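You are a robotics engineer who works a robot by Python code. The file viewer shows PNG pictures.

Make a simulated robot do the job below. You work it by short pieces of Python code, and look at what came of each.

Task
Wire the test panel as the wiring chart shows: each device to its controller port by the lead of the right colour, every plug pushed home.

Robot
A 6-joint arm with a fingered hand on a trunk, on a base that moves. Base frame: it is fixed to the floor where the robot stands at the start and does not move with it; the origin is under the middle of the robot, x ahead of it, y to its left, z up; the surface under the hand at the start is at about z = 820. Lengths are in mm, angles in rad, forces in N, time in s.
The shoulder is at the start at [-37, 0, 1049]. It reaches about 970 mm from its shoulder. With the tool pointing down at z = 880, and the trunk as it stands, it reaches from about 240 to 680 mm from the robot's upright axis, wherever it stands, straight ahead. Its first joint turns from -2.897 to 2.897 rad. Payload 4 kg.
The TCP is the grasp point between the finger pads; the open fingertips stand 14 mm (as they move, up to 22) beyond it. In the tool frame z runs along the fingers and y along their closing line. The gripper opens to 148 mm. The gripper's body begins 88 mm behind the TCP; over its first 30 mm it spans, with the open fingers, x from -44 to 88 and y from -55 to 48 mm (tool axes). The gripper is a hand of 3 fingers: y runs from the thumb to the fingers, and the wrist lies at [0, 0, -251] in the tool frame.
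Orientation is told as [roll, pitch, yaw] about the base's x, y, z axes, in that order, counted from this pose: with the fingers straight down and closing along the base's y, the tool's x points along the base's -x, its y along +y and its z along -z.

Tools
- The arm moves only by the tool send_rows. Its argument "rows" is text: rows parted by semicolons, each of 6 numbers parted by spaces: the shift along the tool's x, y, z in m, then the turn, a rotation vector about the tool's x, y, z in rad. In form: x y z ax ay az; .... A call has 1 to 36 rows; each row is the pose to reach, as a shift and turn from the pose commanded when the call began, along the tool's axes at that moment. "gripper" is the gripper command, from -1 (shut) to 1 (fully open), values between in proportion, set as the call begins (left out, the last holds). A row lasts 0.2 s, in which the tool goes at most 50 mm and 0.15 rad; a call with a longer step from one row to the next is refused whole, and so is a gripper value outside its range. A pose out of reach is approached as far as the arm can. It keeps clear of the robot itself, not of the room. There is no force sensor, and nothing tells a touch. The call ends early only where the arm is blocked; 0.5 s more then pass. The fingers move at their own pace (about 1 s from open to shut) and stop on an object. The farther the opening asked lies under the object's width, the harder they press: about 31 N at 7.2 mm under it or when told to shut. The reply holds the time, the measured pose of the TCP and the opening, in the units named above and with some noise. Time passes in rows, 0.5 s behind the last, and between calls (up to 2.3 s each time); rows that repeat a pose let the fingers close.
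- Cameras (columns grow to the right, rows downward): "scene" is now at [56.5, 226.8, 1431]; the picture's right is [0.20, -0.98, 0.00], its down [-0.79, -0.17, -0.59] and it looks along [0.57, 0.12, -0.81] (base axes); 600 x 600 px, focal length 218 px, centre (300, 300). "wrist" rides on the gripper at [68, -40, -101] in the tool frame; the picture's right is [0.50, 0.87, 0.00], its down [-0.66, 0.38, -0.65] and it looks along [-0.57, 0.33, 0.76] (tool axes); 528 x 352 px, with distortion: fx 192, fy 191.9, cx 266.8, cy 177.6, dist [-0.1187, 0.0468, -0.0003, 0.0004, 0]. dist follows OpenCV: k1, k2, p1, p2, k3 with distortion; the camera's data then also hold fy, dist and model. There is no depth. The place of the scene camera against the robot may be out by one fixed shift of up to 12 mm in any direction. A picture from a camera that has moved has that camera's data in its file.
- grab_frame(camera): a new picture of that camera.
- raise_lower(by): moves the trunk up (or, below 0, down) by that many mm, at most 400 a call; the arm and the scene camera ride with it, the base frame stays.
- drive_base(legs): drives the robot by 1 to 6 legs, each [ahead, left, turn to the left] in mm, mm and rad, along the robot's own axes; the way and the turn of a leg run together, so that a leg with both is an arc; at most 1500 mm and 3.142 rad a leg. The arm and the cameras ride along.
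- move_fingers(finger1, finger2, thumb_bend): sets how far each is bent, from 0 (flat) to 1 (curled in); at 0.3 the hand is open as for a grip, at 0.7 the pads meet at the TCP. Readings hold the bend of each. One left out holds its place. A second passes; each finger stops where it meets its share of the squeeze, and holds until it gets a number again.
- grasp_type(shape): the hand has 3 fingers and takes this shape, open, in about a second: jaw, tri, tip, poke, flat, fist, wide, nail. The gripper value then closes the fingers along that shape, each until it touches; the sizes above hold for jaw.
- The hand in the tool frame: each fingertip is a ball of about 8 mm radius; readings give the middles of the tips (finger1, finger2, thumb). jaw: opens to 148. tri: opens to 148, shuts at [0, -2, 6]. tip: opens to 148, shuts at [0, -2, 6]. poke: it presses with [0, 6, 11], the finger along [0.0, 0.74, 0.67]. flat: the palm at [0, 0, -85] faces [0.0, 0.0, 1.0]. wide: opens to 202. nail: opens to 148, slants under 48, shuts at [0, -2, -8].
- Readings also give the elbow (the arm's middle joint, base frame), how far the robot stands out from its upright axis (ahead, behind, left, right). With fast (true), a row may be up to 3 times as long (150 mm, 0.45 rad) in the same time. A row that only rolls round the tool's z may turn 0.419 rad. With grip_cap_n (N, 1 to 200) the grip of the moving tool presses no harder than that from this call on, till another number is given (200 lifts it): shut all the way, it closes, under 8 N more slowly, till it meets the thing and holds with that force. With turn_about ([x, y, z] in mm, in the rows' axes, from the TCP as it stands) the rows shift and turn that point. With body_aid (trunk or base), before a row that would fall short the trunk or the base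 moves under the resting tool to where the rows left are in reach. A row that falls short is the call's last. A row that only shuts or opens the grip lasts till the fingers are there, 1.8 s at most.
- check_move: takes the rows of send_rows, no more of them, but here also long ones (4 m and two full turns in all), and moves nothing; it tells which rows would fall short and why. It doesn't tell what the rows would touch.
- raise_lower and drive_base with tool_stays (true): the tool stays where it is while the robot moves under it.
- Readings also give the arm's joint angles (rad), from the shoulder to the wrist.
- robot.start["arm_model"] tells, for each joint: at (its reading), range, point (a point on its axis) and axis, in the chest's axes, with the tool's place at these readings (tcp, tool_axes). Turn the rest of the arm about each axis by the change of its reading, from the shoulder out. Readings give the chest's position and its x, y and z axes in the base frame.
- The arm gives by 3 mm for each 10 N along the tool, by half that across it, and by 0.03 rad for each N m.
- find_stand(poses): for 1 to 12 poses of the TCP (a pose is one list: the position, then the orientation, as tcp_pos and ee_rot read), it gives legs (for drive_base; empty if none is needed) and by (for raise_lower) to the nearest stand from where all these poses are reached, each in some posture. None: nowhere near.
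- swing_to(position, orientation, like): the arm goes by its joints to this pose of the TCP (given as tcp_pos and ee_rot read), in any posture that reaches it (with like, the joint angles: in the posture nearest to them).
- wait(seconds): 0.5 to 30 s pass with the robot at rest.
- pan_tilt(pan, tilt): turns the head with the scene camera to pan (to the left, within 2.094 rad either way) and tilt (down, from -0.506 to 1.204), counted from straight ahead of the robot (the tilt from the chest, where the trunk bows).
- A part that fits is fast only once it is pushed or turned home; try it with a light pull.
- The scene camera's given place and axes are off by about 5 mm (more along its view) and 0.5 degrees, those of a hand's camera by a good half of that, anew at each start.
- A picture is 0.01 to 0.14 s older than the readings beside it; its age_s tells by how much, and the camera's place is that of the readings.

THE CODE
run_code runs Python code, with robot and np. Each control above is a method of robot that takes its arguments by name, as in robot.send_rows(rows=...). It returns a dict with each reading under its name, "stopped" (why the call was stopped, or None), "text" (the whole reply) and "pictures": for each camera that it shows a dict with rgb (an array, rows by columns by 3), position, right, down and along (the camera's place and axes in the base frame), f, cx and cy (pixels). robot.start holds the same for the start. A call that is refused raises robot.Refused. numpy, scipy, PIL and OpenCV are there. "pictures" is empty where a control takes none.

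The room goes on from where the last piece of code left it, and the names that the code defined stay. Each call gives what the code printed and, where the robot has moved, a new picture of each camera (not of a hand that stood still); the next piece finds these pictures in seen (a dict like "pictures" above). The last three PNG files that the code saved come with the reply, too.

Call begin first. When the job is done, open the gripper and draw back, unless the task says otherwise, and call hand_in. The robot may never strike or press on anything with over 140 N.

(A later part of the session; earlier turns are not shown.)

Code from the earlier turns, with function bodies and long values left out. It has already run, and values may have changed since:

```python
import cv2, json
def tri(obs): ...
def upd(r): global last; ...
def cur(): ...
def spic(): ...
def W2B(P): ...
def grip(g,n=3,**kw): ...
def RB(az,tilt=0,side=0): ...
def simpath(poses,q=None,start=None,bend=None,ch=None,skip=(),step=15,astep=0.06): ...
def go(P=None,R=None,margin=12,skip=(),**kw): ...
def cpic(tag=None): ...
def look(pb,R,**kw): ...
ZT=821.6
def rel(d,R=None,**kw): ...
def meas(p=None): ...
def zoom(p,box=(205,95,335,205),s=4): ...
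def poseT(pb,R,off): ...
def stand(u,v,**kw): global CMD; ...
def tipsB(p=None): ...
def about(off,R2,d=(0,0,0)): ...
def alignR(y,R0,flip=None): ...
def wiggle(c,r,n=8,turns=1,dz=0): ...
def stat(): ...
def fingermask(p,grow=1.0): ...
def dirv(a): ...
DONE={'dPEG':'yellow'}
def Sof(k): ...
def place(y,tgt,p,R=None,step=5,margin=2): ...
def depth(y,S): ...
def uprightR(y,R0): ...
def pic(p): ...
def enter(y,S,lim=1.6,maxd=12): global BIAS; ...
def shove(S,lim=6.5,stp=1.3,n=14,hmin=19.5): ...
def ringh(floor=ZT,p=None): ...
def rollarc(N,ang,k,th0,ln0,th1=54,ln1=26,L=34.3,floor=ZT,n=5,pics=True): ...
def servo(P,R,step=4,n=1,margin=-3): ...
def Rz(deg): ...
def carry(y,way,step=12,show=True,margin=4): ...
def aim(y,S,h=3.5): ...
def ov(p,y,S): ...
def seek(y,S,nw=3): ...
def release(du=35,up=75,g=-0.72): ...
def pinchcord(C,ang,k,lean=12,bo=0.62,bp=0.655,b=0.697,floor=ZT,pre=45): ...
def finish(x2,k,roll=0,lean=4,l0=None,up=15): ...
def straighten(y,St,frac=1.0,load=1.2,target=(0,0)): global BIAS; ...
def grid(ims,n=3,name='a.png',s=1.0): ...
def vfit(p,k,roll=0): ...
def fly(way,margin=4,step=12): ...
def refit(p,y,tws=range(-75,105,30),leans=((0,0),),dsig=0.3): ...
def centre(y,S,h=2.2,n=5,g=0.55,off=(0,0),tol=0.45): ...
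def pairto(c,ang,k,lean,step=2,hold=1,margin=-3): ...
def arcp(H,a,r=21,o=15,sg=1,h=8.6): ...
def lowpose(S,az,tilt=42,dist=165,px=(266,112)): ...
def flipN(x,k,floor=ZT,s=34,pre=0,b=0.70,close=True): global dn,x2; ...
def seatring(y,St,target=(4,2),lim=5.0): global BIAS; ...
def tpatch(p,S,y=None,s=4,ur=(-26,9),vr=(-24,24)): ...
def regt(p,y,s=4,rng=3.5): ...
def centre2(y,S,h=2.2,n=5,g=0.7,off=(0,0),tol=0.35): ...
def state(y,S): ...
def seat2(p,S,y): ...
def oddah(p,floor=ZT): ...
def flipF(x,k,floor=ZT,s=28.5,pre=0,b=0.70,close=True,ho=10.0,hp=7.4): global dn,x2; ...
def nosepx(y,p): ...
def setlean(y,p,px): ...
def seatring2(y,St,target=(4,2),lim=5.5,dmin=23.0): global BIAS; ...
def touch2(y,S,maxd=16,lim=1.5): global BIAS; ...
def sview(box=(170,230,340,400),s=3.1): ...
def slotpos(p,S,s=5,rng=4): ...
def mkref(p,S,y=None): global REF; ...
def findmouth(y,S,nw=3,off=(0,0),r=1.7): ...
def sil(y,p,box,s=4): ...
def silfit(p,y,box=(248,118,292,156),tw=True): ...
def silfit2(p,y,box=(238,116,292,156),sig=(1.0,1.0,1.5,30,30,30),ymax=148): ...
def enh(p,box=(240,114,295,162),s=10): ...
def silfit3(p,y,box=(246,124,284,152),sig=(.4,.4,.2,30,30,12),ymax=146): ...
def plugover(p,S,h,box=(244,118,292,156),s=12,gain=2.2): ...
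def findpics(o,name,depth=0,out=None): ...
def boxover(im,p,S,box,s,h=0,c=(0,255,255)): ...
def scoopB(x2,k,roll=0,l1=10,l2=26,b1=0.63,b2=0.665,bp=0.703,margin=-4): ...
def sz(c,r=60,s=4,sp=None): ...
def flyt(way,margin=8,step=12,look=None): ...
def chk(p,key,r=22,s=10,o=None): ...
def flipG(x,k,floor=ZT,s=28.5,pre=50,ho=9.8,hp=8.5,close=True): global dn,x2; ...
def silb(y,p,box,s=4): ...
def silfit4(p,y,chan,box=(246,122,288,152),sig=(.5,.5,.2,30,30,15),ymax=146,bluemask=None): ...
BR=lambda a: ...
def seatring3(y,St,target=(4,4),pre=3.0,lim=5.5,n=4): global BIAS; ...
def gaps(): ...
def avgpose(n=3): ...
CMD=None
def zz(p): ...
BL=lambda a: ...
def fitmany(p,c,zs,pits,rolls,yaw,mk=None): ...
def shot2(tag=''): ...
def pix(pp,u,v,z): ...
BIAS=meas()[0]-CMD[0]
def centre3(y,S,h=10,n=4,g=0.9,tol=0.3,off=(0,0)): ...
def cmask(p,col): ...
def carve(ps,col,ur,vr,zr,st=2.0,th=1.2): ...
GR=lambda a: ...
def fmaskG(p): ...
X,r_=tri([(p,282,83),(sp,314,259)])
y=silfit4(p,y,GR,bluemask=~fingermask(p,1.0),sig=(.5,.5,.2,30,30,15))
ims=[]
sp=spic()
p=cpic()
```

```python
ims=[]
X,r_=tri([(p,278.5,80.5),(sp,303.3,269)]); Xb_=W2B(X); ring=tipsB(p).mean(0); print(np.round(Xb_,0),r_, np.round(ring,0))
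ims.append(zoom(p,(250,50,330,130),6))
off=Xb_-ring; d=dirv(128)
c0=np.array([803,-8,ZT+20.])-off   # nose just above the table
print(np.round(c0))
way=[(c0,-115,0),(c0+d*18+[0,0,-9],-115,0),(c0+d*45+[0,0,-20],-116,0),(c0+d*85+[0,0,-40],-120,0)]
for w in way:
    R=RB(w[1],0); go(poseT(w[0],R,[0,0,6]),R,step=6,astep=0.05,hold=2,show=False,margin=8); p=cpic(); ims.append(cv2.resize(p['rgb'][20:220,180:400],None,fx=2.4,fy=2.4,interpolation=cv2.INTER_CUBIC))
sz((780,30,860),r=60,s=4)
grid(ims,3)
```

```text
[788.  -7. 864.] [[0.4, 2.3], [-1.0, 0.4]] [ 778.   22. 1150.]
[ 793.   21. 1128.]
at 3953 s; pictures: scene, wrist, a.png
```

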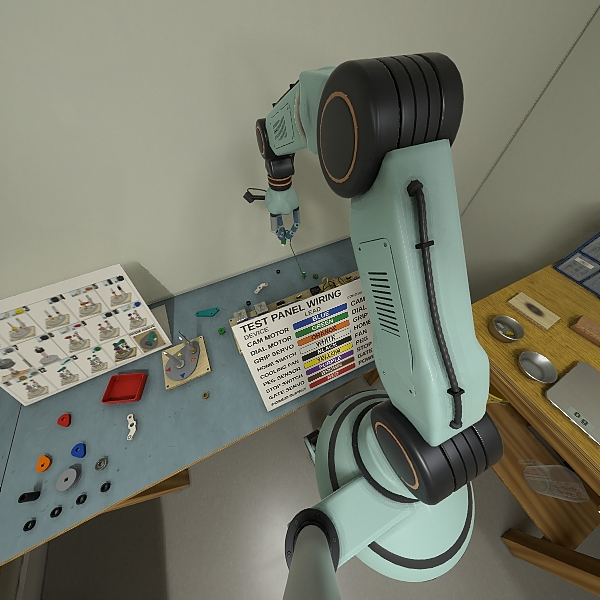

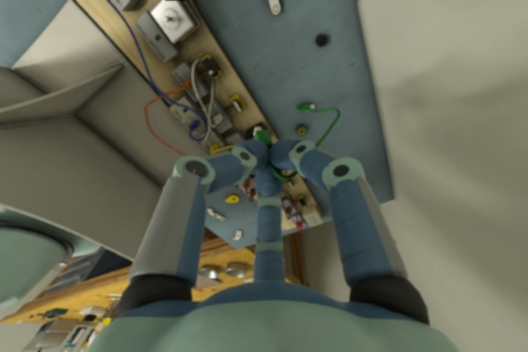

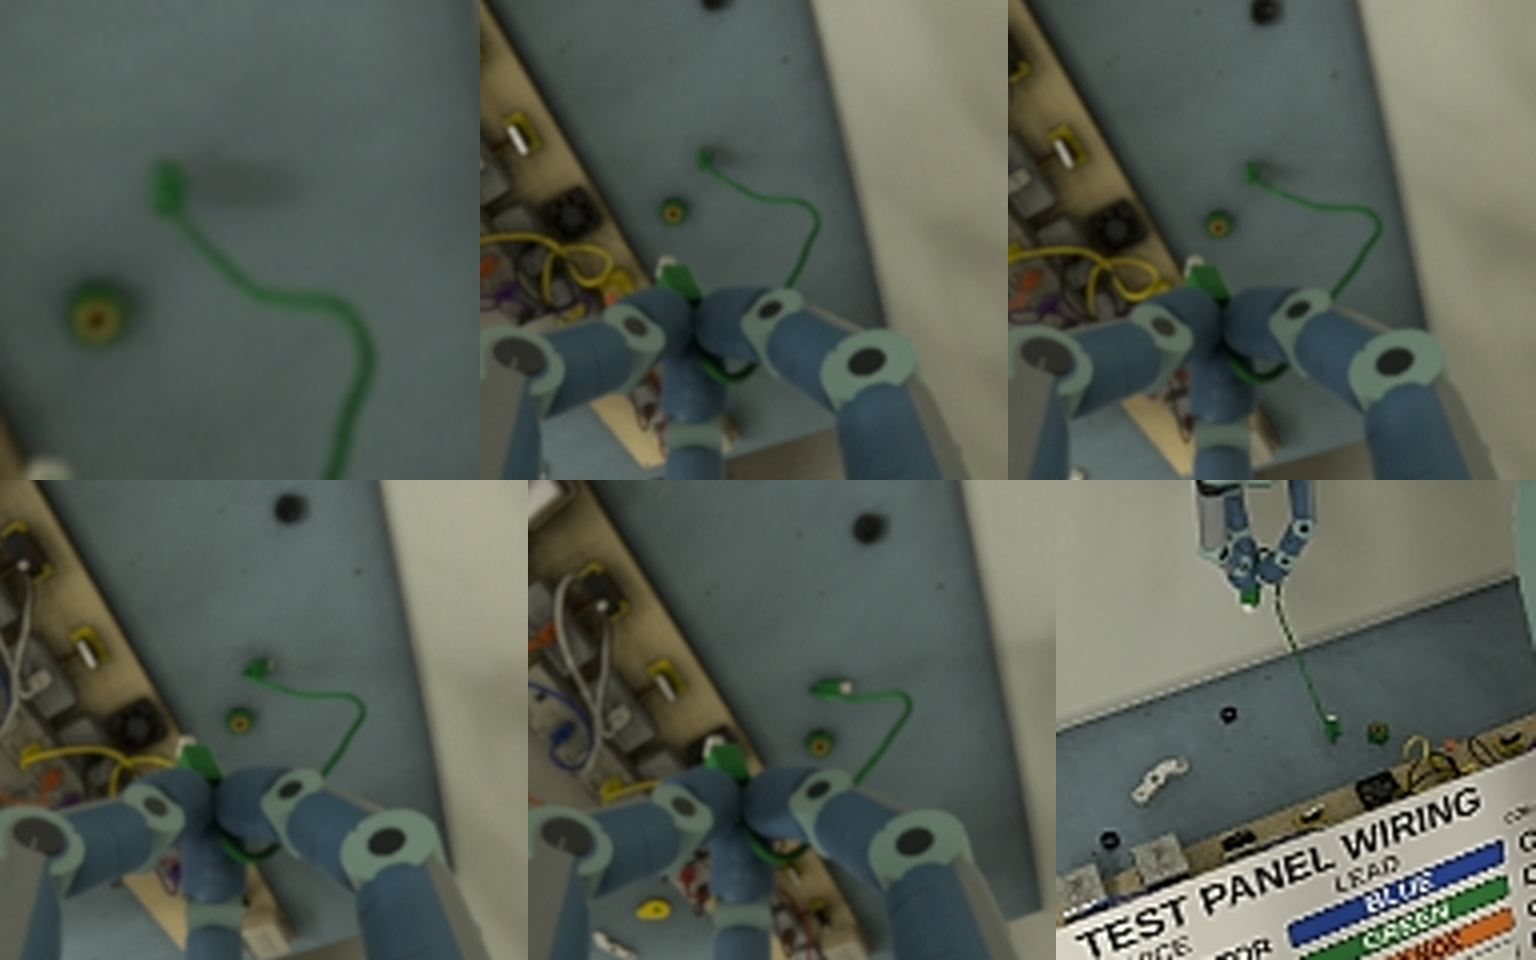

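```python
ims=[]
for w in [((712,122,1052),-130),((685,155,1012),-143),((660,188,975),-156),((640,215,948),-166)]:
    R=RB(w[1],0); go(poseT(np.array(w[0],float),R,[0,0,6]),R,step=7,astep=0.05,hold=2,show=False,margin=8); p=cpic(); ims.append(p['rgb'].copy())
sz((750,60,840),r=60,s=4)
y=silfit4(p,y,GR,bluemask=~fingermask(p,1.0),sig=(.5,.5,.2,30,30,15)); print(gaps()); ims.append(silfit4.dbg)
grid(ims,3)
```

```text
silfit4 [ -1.2   1.1  25.8   3.1 -23.8 -17.3] 2.59 [642.3 225.3 917. ] lean u,v [ 9.3 21.2] yaw -0.5
(array([15.1, 15.7, 16.4]), [0.69, 0.69, 0.69])
at 3962 s; pictures: scene, wrist, a.png
```

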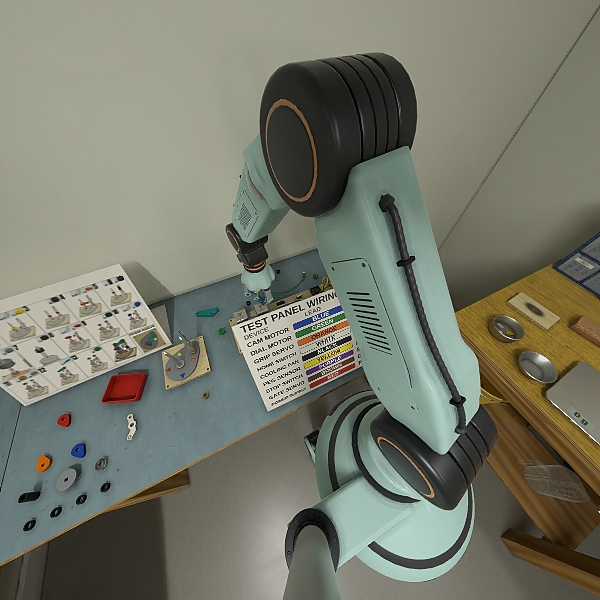

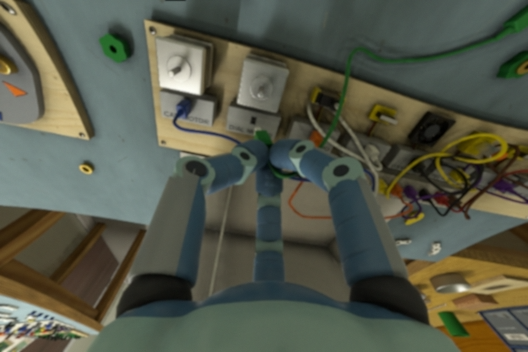

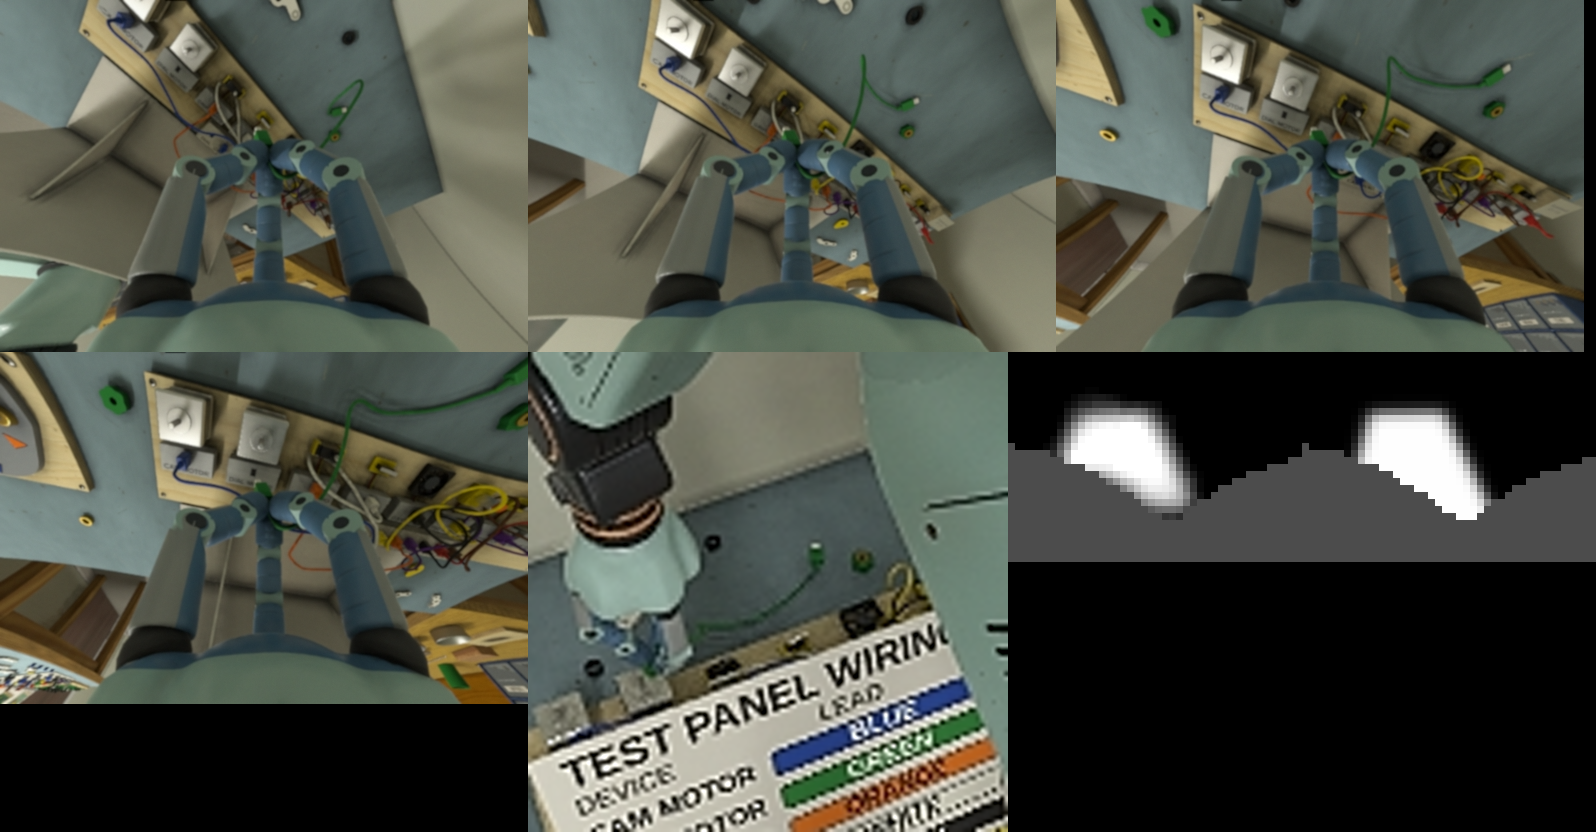

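```python
ims=[]; S=Sof('dDIAL')
R=alignR(y,CMD[1])
p=place(y,S+[12,-14,45],p,R); ims.append(p['rgb'].copy())
p=place(y,S+[8,-14,18],p,R); p=place(y,S+[0,-14,10],p,R); ims.append(p['rgb'].copy())
y=silfit4(p,y,GR,bluemask=~fingermask(p,1.0),sig=(.5,.5,.2,30,30,15)); ims.append(silfit4.dbg); ov(p,y,S)
grid(ims,2)
```

```text
silfit4 [ -1.3   1.   25.8   3.5 -22.4 -20.6] 2.71 [621.6 214.8 863.8] lean u,v [ 0.2 -1.3] yaw 3.4
at 3967 s; pictures: scene, wrist, a.png
```

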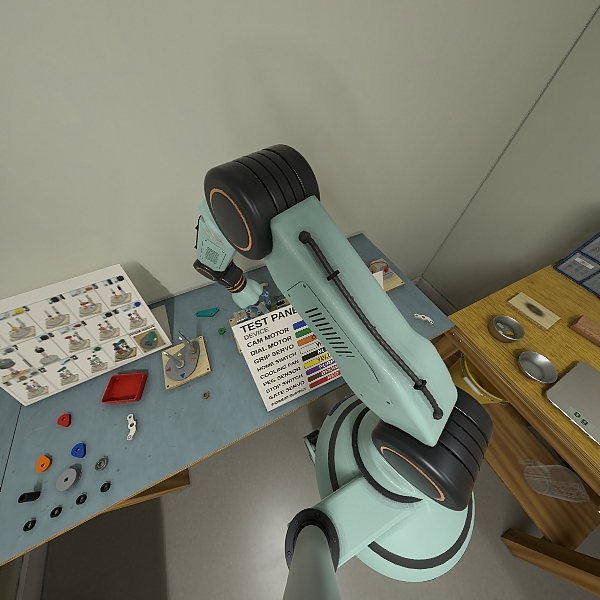

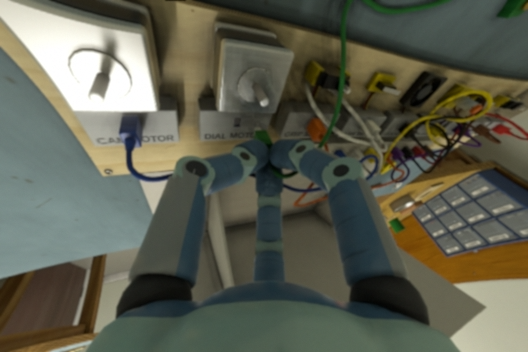

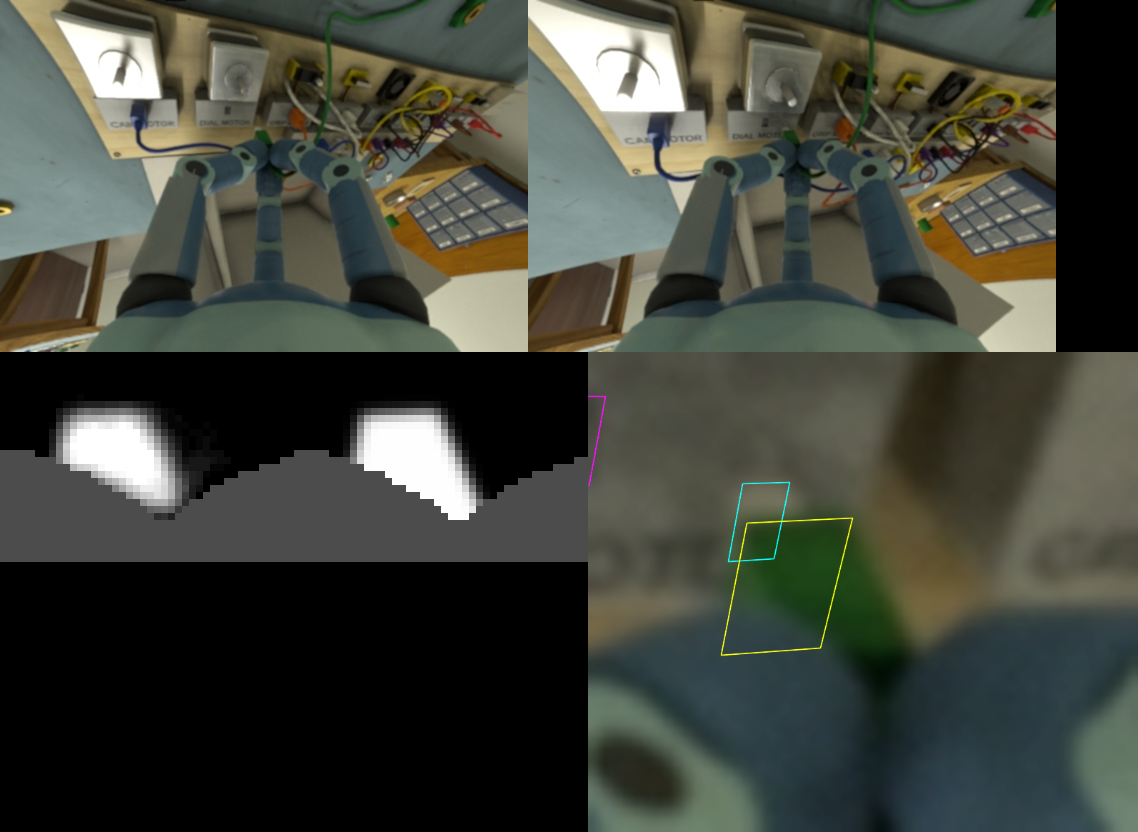

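```python
ims=[]
St=S+[1,-15,0]
def seatG(y,St,target,pre=3.0,lim=5.5,n=4,chan=None):
    global BIAS
    chan=chan or GR
    p=place(y,St+[0,0,3],cpic(),uprightR(y,CMD[1]))
    BIAS=meas()[0]-CMD[0]; log=[]
    for i in range(12):
        rel([0,0,-1.4],hold=1,show=False); nn,er,p=depth(y,St); log.append((round(float(nn[2]),1),round(float(er[2]),1)))
        if er[2]>pre: break
    print(log); y=y.copy(); y[2]+=nn[2]+0.3*er[2]; pic(p)
    y2=y.copy(); y2[3:5]=target; R2=uprightR(y2,CMD[1])
    go(*about(np.array([y[0],y[1],6.]),R2),astep=0.04,step=3,hold=2,show=False,margin=-3,skip=('table','devs')); nn,er,p=depth(y2,St); pic(p); log=[(round(float(nn[2]),1),round(float(er[2]),1))]
    for i in range(n):
        if er[2]>lim: break
        rel([0,0,-1.3],hold=1,show=False); nn,er,p=depth(y2,St); log.append((round(float(nn[2]),1),round(float(er[2]),1)))
    print(log); pic(p); y2[2]+=nn[2]+0.25*er[2]; rel([0,0,0],hold=8,show=False)
    rel([0,0,er[2]+7],step=3,hold=3,show=False); p=cpic(); out=[]
    for f in (0,0.5,1):
        z=y2.copy(); z[3:5]=y2[3:5]*f+y[3:5]*(1-f); z=silfit4(p,z,chan,bluemask=~fingermask(p,1.0),sig=(.7,.7,.2,30,30,8)); out.append(z)
    return out,p
out,p=seatG(y,St,(-2,12),pre=3.0,lim=6.0); print(gaps())
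for z in out: ov(p,z,S)
grid(ims,3)
```

```text
[(2.3, 2.4), (1.9, 3.4)]
[(-2.2, 2.3), (-2.3, 3.5), (-2.5, 4.5), (-2.9, 5.5), (-4.3, 5.3)]
silfit4 [ -1.4   0.9  25.8   0.2   1.2 -21.8] 1.62 [625.1 218.9 860.9] lean u,v [5.3 9.6] yaw 4.2
silfit4 [ -1.4   0.9  25.8   0.1   1.3 -21.7] 1.56 [625.  218.9 860.9] lean u,v [5.2 9.6] yaw 4.1
silfit4 [ -1.4   0.9  25.8   0.1   1.3 -21.8] 1.57 [625.  218.9 860.9] lean u,v [5.2 9.5] yaw 4.1
(array([16.6, 16.3, 15.4]), [0.69, 0.69, 0.69])
at 3978 s; pictures: scene, wrist, a.png
```

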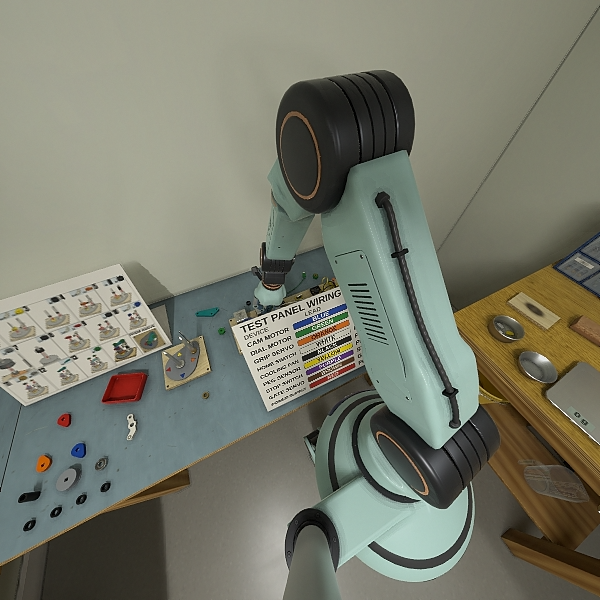

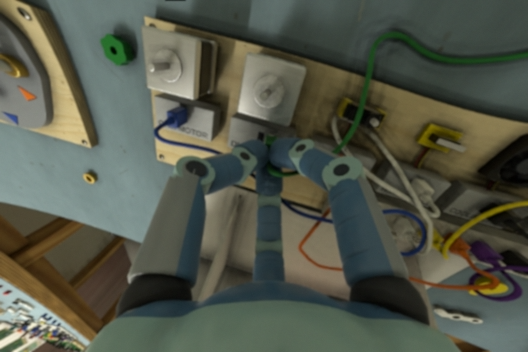

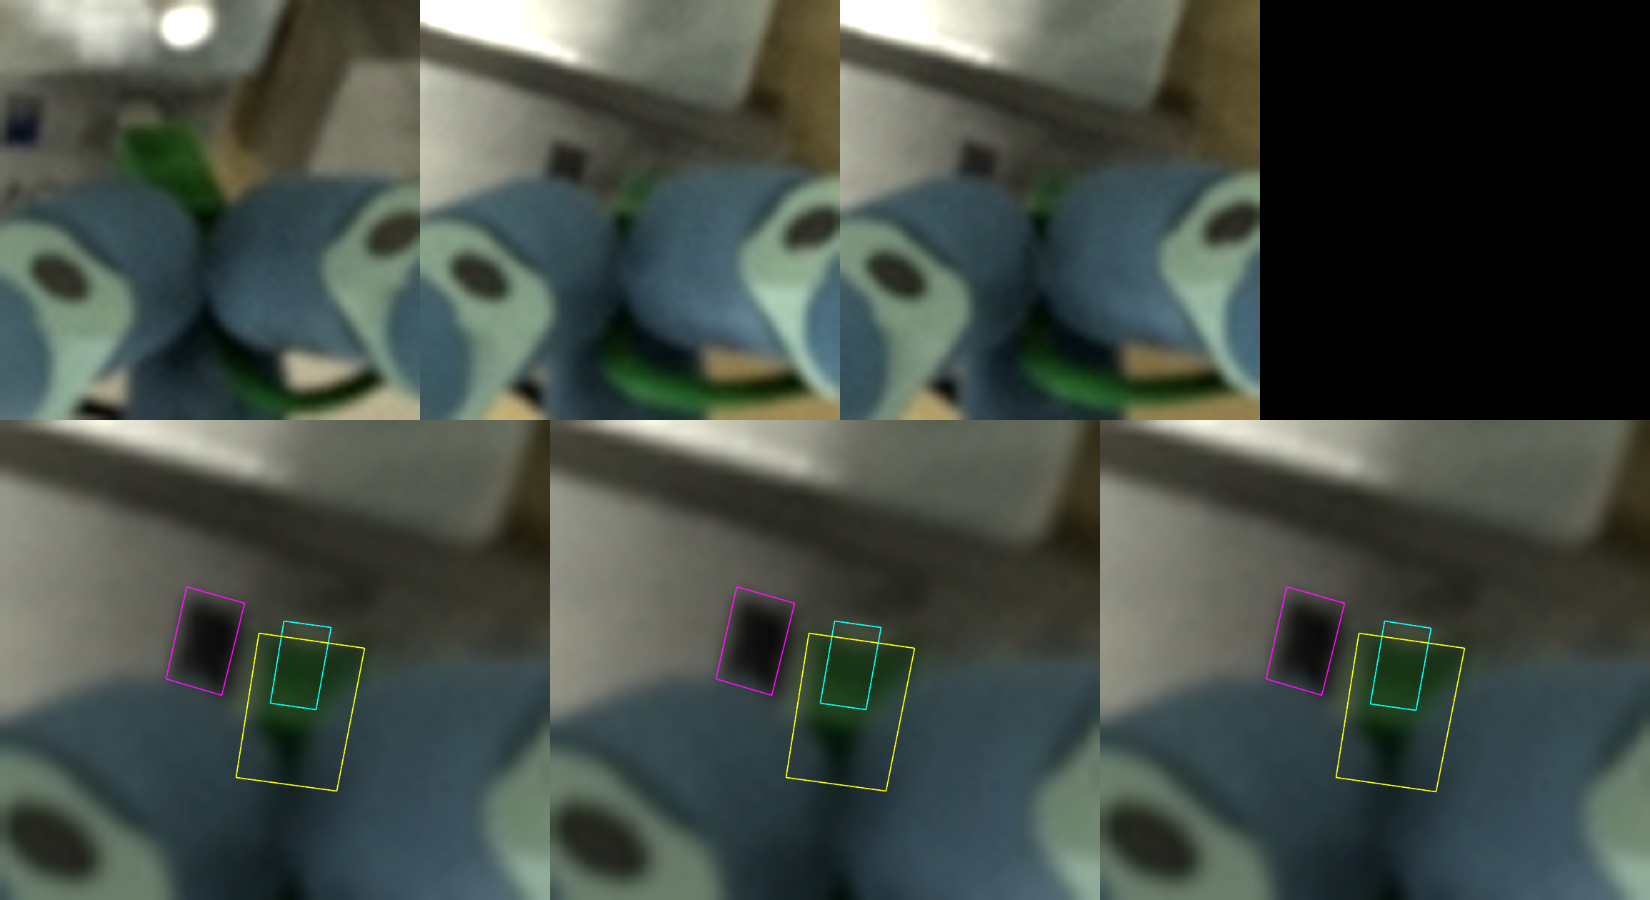

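```python
ims=[]; y=out[1].copy()
p=place(y,St+[0,0,5],p); y=silfit4(p,y,GR,bluemask=~fingermask(p,1.0),sig=(.5,.5,.2,30,30,15))
y=touch2(y,St)
p=cpic(); y=silfit4(p,y,GR,bluemask=~fingermask(p,1.0),sig=(.5,.5,.2,30,30,15)); ims.append(silfit4.dbg)
rel([0,0,8],step=4,show=False); p=place(y,S+[0.5,0,16],cpic())
y=silfit4(p,y,GR,bluemask=~fingermask(p,1.0),sig=(.5,.5,.2,30,30,15)); ims.append(silfit4.dbg)
o,q=slotpos(p,S); print(o,q); ov(p,y,S+o); pic(p); ims.append(p['rgb'].copy())
grid(ims,3)
```

```text
silfit4 [ -1.4   0.9  25.8   1.3   0.5 -23.3] 1.26 [623.  215.3 858. ] lean u,v [1.6 0.4] yaw 1.6
touch [(np.float64(4.0), np.float64(0.2)), (np.float64(2.8), np.float64(0.3)), (np.float64(1.6), np.float64(0.6)), (np.float64(0.2), np.float64(0.6)), (np.float64(-0.3), np.float64(1.5)), (np.float64(-0.7), np.float64(2.5))] d 25.9
silfit4 [ -1.4   0.8  25.9   0.1   1.6 -23.8] 1.14 [621.7 214.5 856.7] lean u,v [-0.  -0.1] yaw 2.2
silfit4 [ -1.5   0.8  25.9  -1.    0.1 -21.6] 0.99 [620.8 228.2 868.7] lean u,v [-0.2  1.5] yaw -2.0
[-0.   0.8  0. ] 0.9449619
at 3987 s; pictures: scene, wrist, a.png
```

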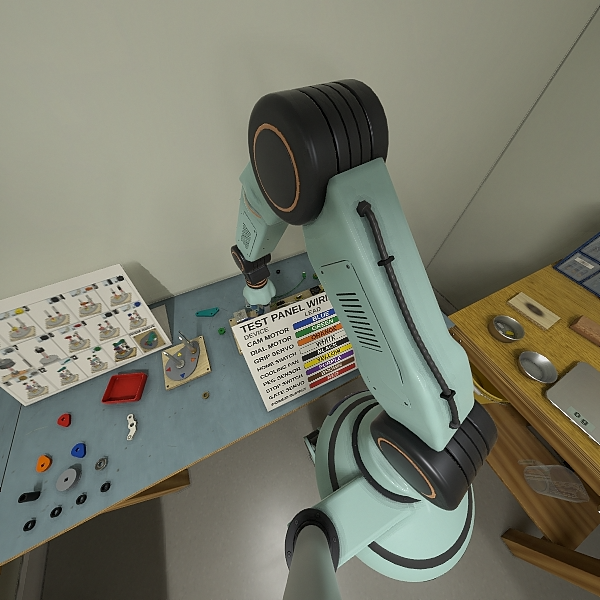

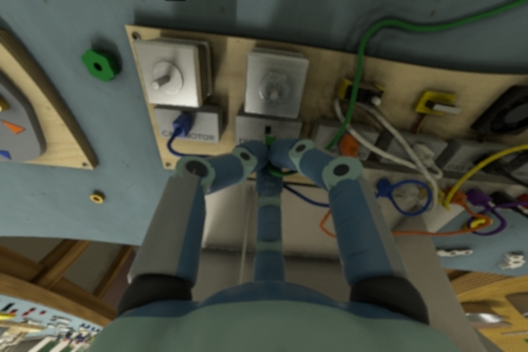

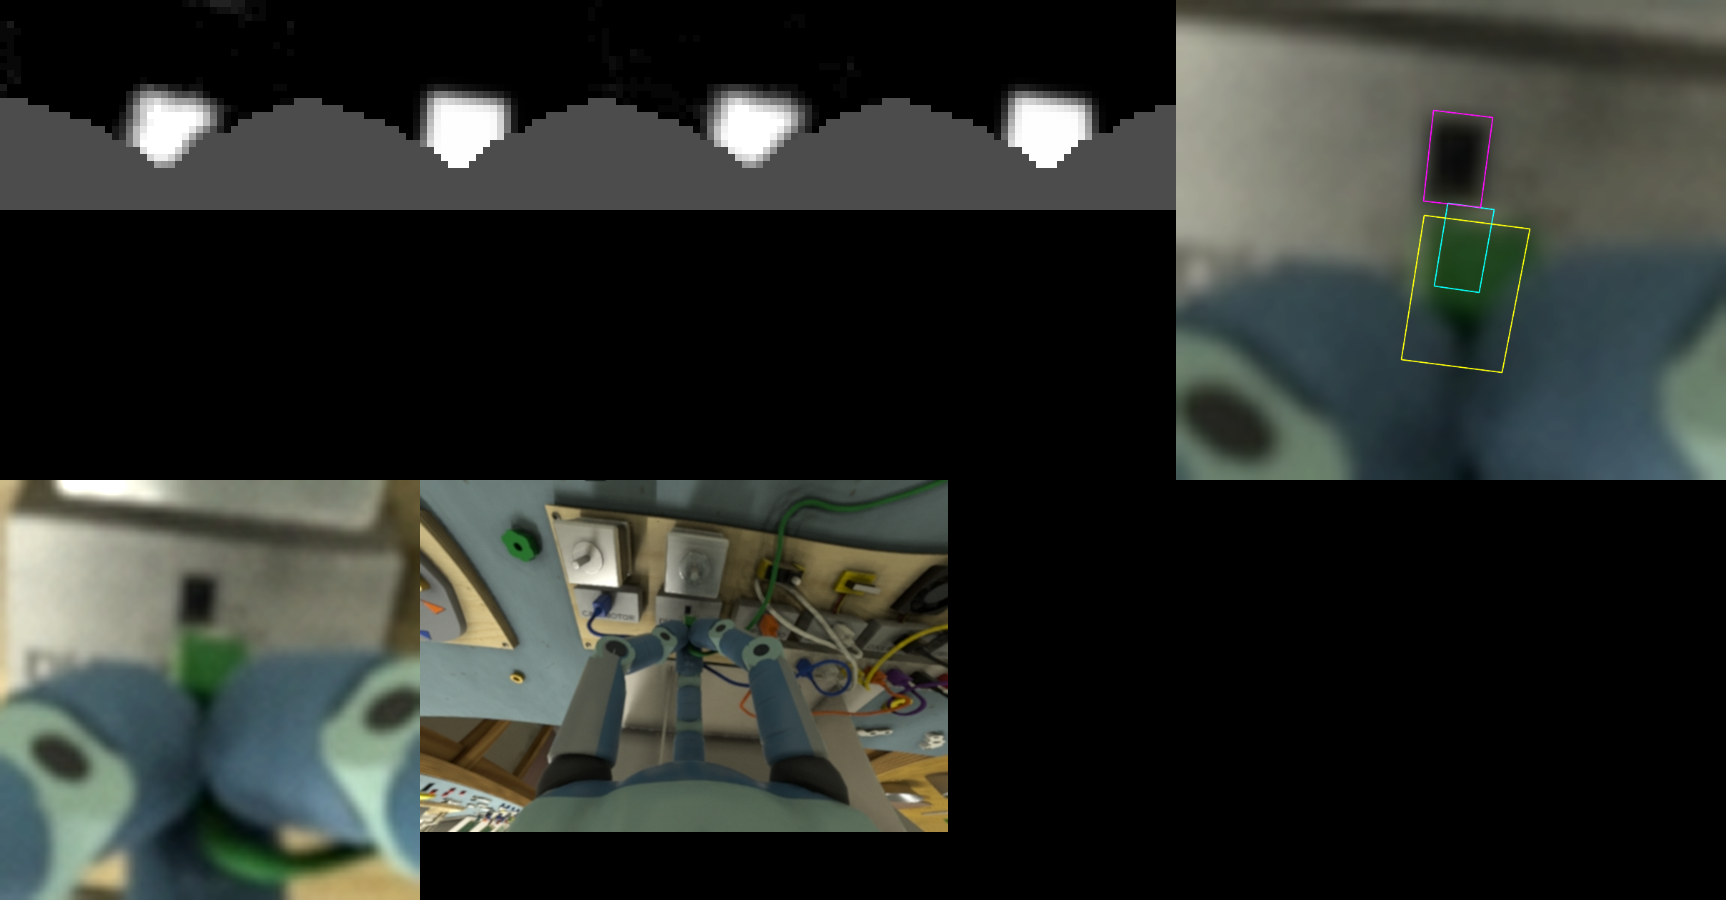

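```python
ims=[]
y=np.array([-1.45,0.8,25.9,-0.6,0.5,-22.5])
p=place(y,S+o+[0,0,18],p); y=silfit4(p,y,GR,bluemask=~fingermask(p,1.0),sig=(.5,.5,.2,30,30,5))
o,p,nn=centre3(y,S,h=18)
rel([0,0,5-nn[2]],step=3,hold=2,show=False); p=cpic(); ov(p,y,S+o)
rel([0,0,-3],step=2,hold=2,show=False); p=cpic(); ov(p,y,S+o)
n,er,p=enter(y,S,lim=1.6); ov(p,y,S+o)
grid(ims,3)
```

```text
silfit4 [ -1.5   0.8  25.9  -1.2   0.4 -22.2] 1.03 [622.  229.8 870.9] lean u,v [-0.5  0.2] yaw -0.5
c3 [[0.1, 0.3, 18.5], [0.1, 0.3, 18.5]] [0.8 1.2] 0.97
enter [(0.8, -0.2), (-0.2, 0.3), (-1.4, 0.6), (-2.4, 1.1), (-2.4, 2.6)] xy [1.2 1.8]
at 3993 s; pictures: scene, wrist, a.png
```

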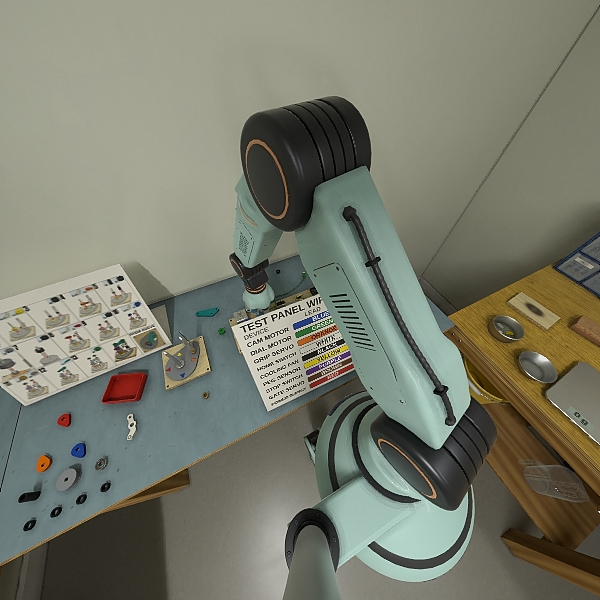

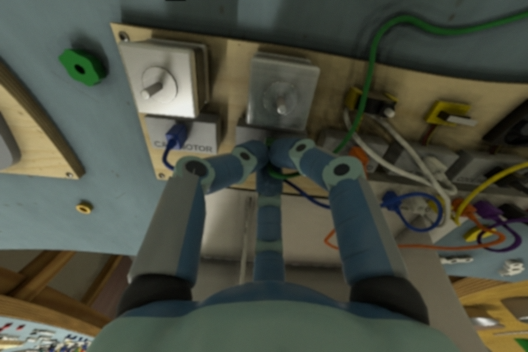

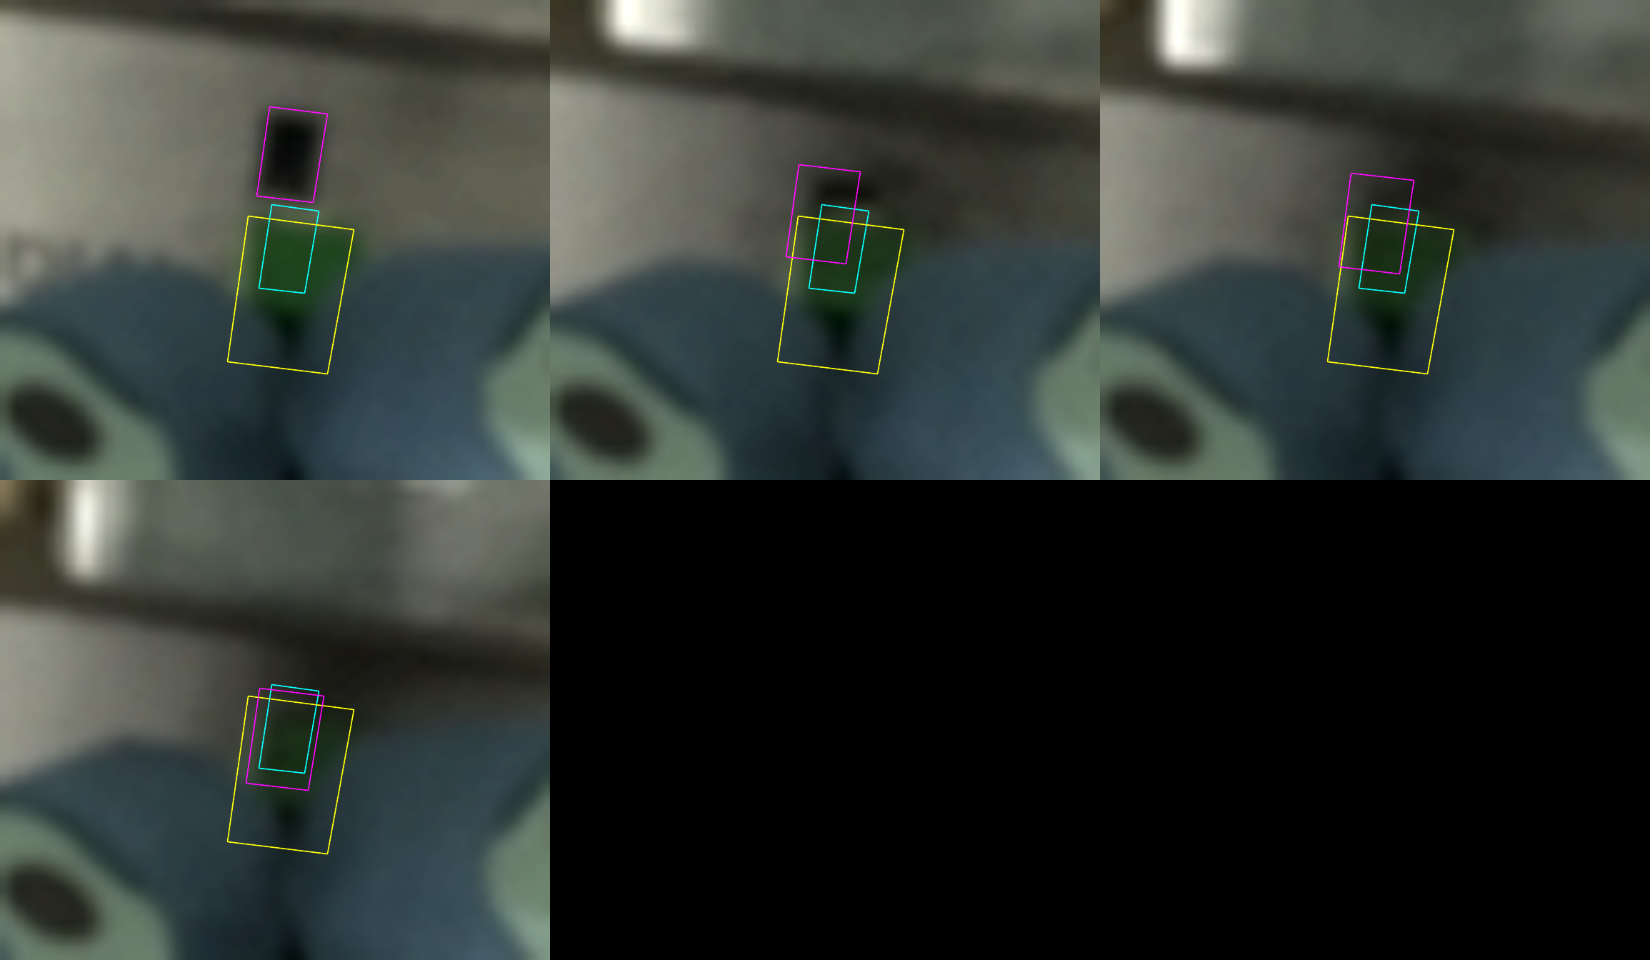

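```python
ims=[]
wiggle((0,0),0.9,n=6,dz=-0.2); n,er,p=depth(y,S); print(np.round(n,1),np.round(er,1)); ov(p,y,S+o)
if n[2]<-2.0:
    h,er,p=shove(S,n=16,lim=7.5); print(gaps()); ims.append(plugover(p,S+o,0))
grid(ims,3)
```

```text
[ 1.2  1.3 -3.9] [1.5 1.  1.3]
shove [(29.9, 2.4), (27.7, 1.4), (27.9, 3.0), (26.0, 2.4), (24.0, 1.7), (24.4, 3.4), (22.5, 2.8), (22.3, 3.9), (22.0, 4.9), (22.2, 6.4), (22.3, 7.7)] er [ 0.3 -0.4  7.7]
(array([16.7, 16.4, 14.8]), [0.69, 0.69, 0.7])
at 4001 s; pictures: scene, wrist, a.png
```

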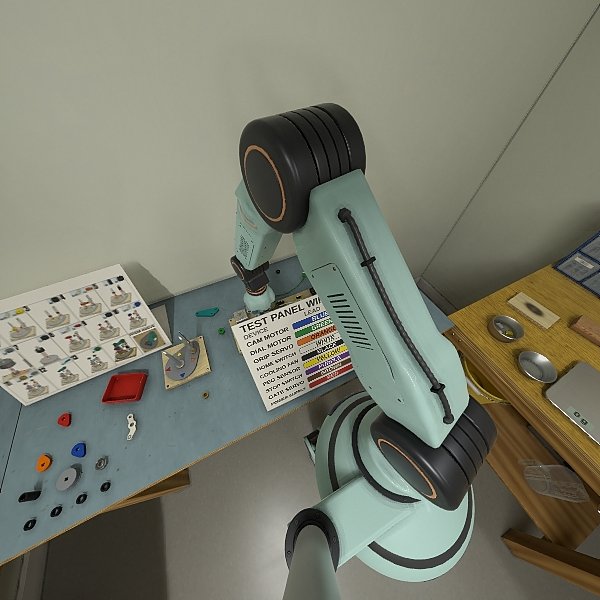

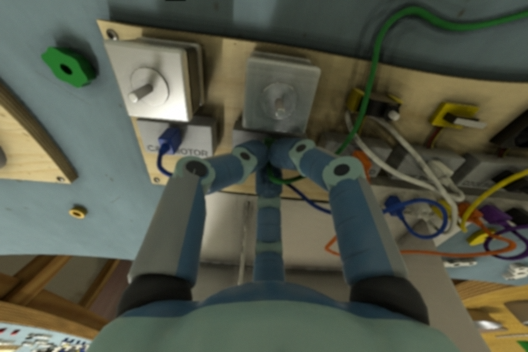

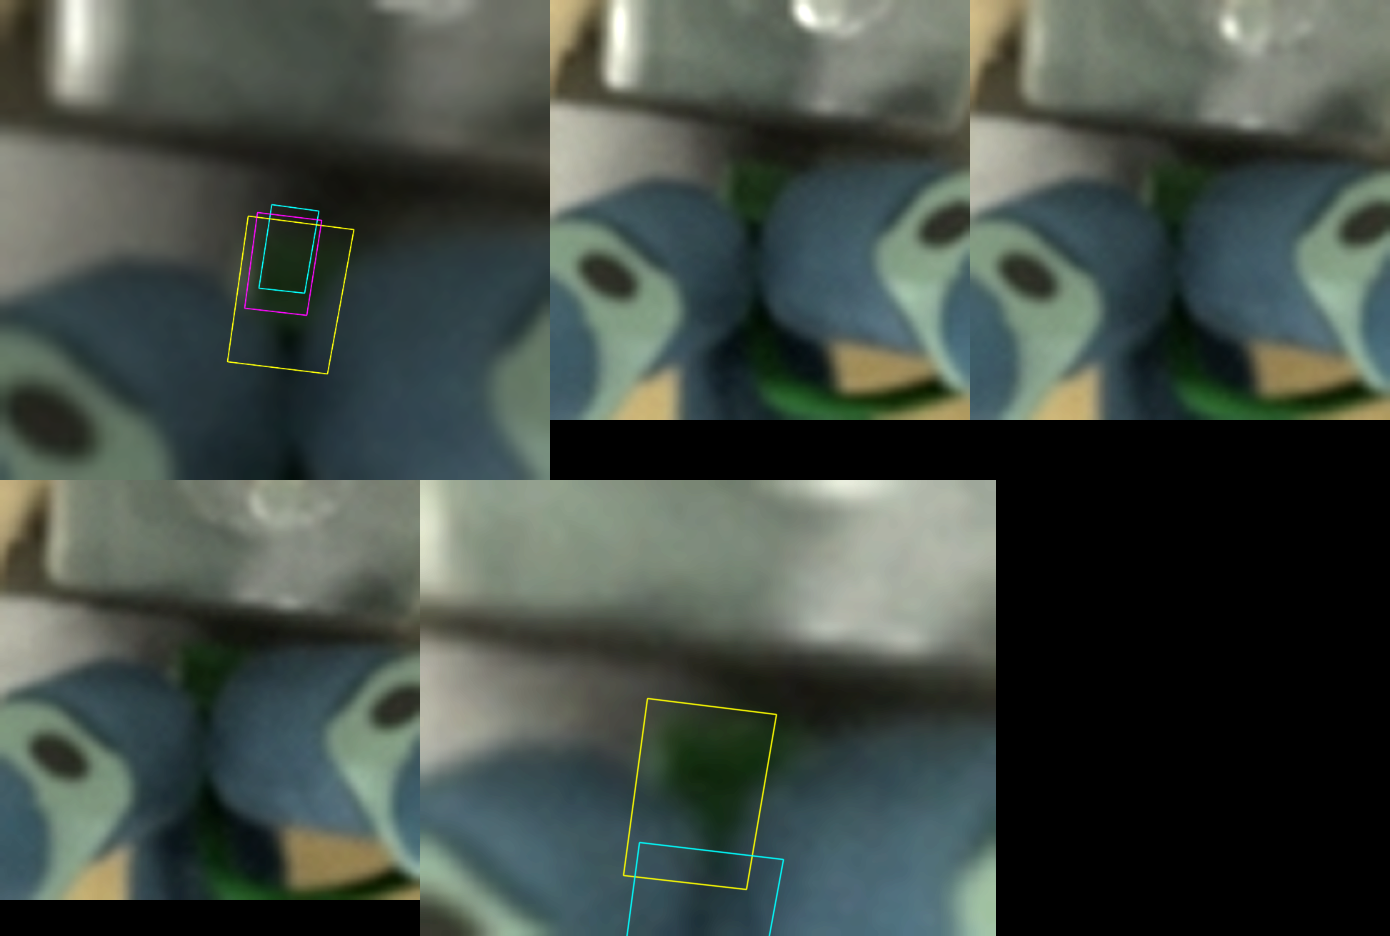

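```python
ims=[]
release(du=5,up=90,g=-0.80); DONE['dDIAL']='green'
ims=[cv2.resize(a,(660,int(a.shape[0]*660/a.shape[1]))) for a in ims]
grid(ims,2)
```

```text
at 4006 s; pictures: scene, wrist, a.png
```

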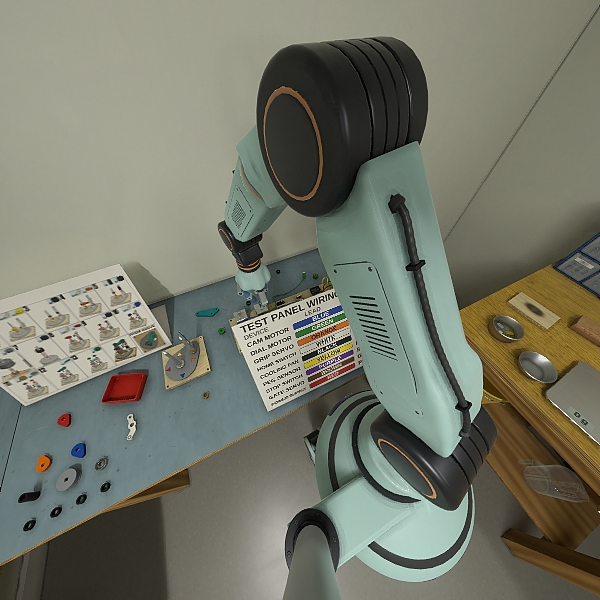

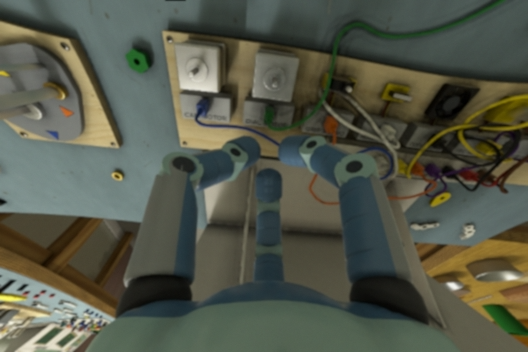

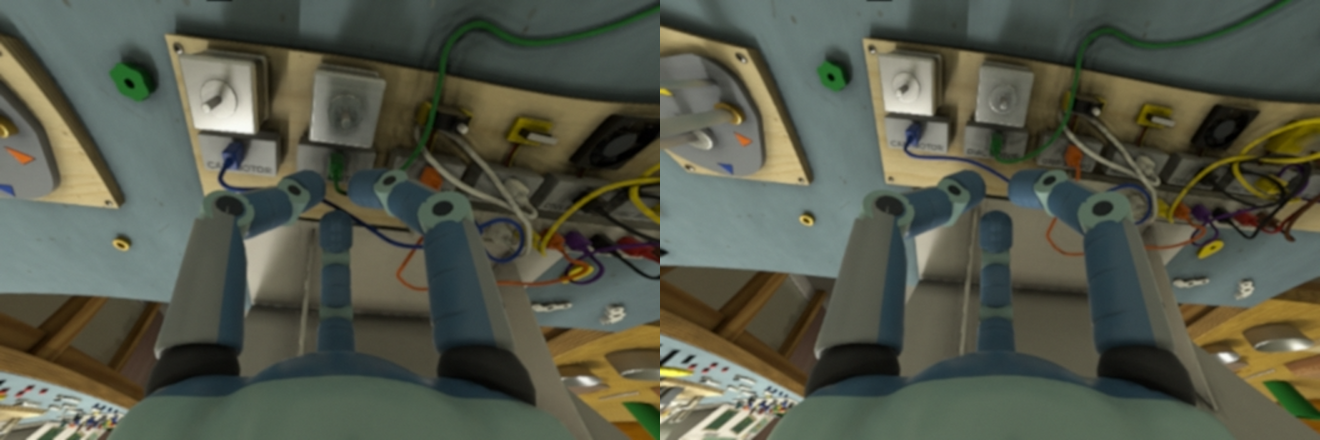

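```python
ims=[]
grip(0.3,2,grip_cap_n=200)
for az,tl,ds in ((-118,28,180),(-118,20,190),(-110,14,190)):
    P,R,el=lowpose(S+[0,0,4],az,tilt=tl,dist=ds,px=(266,80))
    s=simpath([(P,R)]); print(az,tl,round(el,1),np.round(W2B(P),0),s['ok'],s['clear'])
    if s['ok'] and s['clear'][0]>15:
        go(P,R,hold=3,show=False,margin=10); pa=cpic(); chk(pa,'dDIAL'); ims.append(cv2.resize(pa['rgb'],None,fx=1.3,fy=1.3)); break
go(CMD[0]+[0,0,40],show=False)
pb=look([590,150,1000],RB(-178,12)); ims.append(cv2.resize(pb['rgb'],None,fx=1.3,fy=1.3))
pc=look([600,110,1000],RB(-80,5)); ims.append(cv2.resize(pc['rgb'],None,fx=1.3,fy=1.3))
pd=look([600,140,1010],RB(30,0)); ims.append(cv2.resize(pd['rgb'],None,fx=1.3,fy=1.3))
Xb=carve([pb,pc,pd],'blue',(500,660),(30,200),(850,980))
for a in np.arange(Xb[:,1].min(),Xb[:,1].max(),10):
    s_=Xb[(Xb[:,1]>=a)&(Xb[:,1]<a+6)]
    if len(s_): print(np.round(np.median(s_,0)),np.round(s_.std(0)),len(s_))
grid(ims,3,s=0.95)
```

```text
-118 28 48.4 [623. 226. 936.] True (15.1, 'shD', 'tip')
dDIAL h -2.0 o [0. 0.] [ 2.3 -0.9  2.3] e 6.4
[590.  74. 900.] [4. 1. 3.] 40
[606.  82. 894.] [9. 2. 4.] 31
[574.  92. 868.] [10.  2. 12.] 325
[614. 104. 898.] [ 7.  2. 17.] 31
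[616. 112. 898.] [2. 2. 6.] 25
[614. 122. 902.] [1. 2. 2.] 13
[612. 132. 906.] [1. 2. 2.] 17
[608. 140. 912.] [1. 1. 1.] 7
[604. 152. 916.] [1. 2. 2.] 17
[602. 162. 916.] [1. 2. 2.] 14
[600. 172. 914.] [1. 2. 2.] 15
[598. 182. 912.] [0. 2. 1.] 7
[599. 192. 910.] [1. 2. 2.] 12
at 4020 s; pictures: scene, wrist, a.png
```

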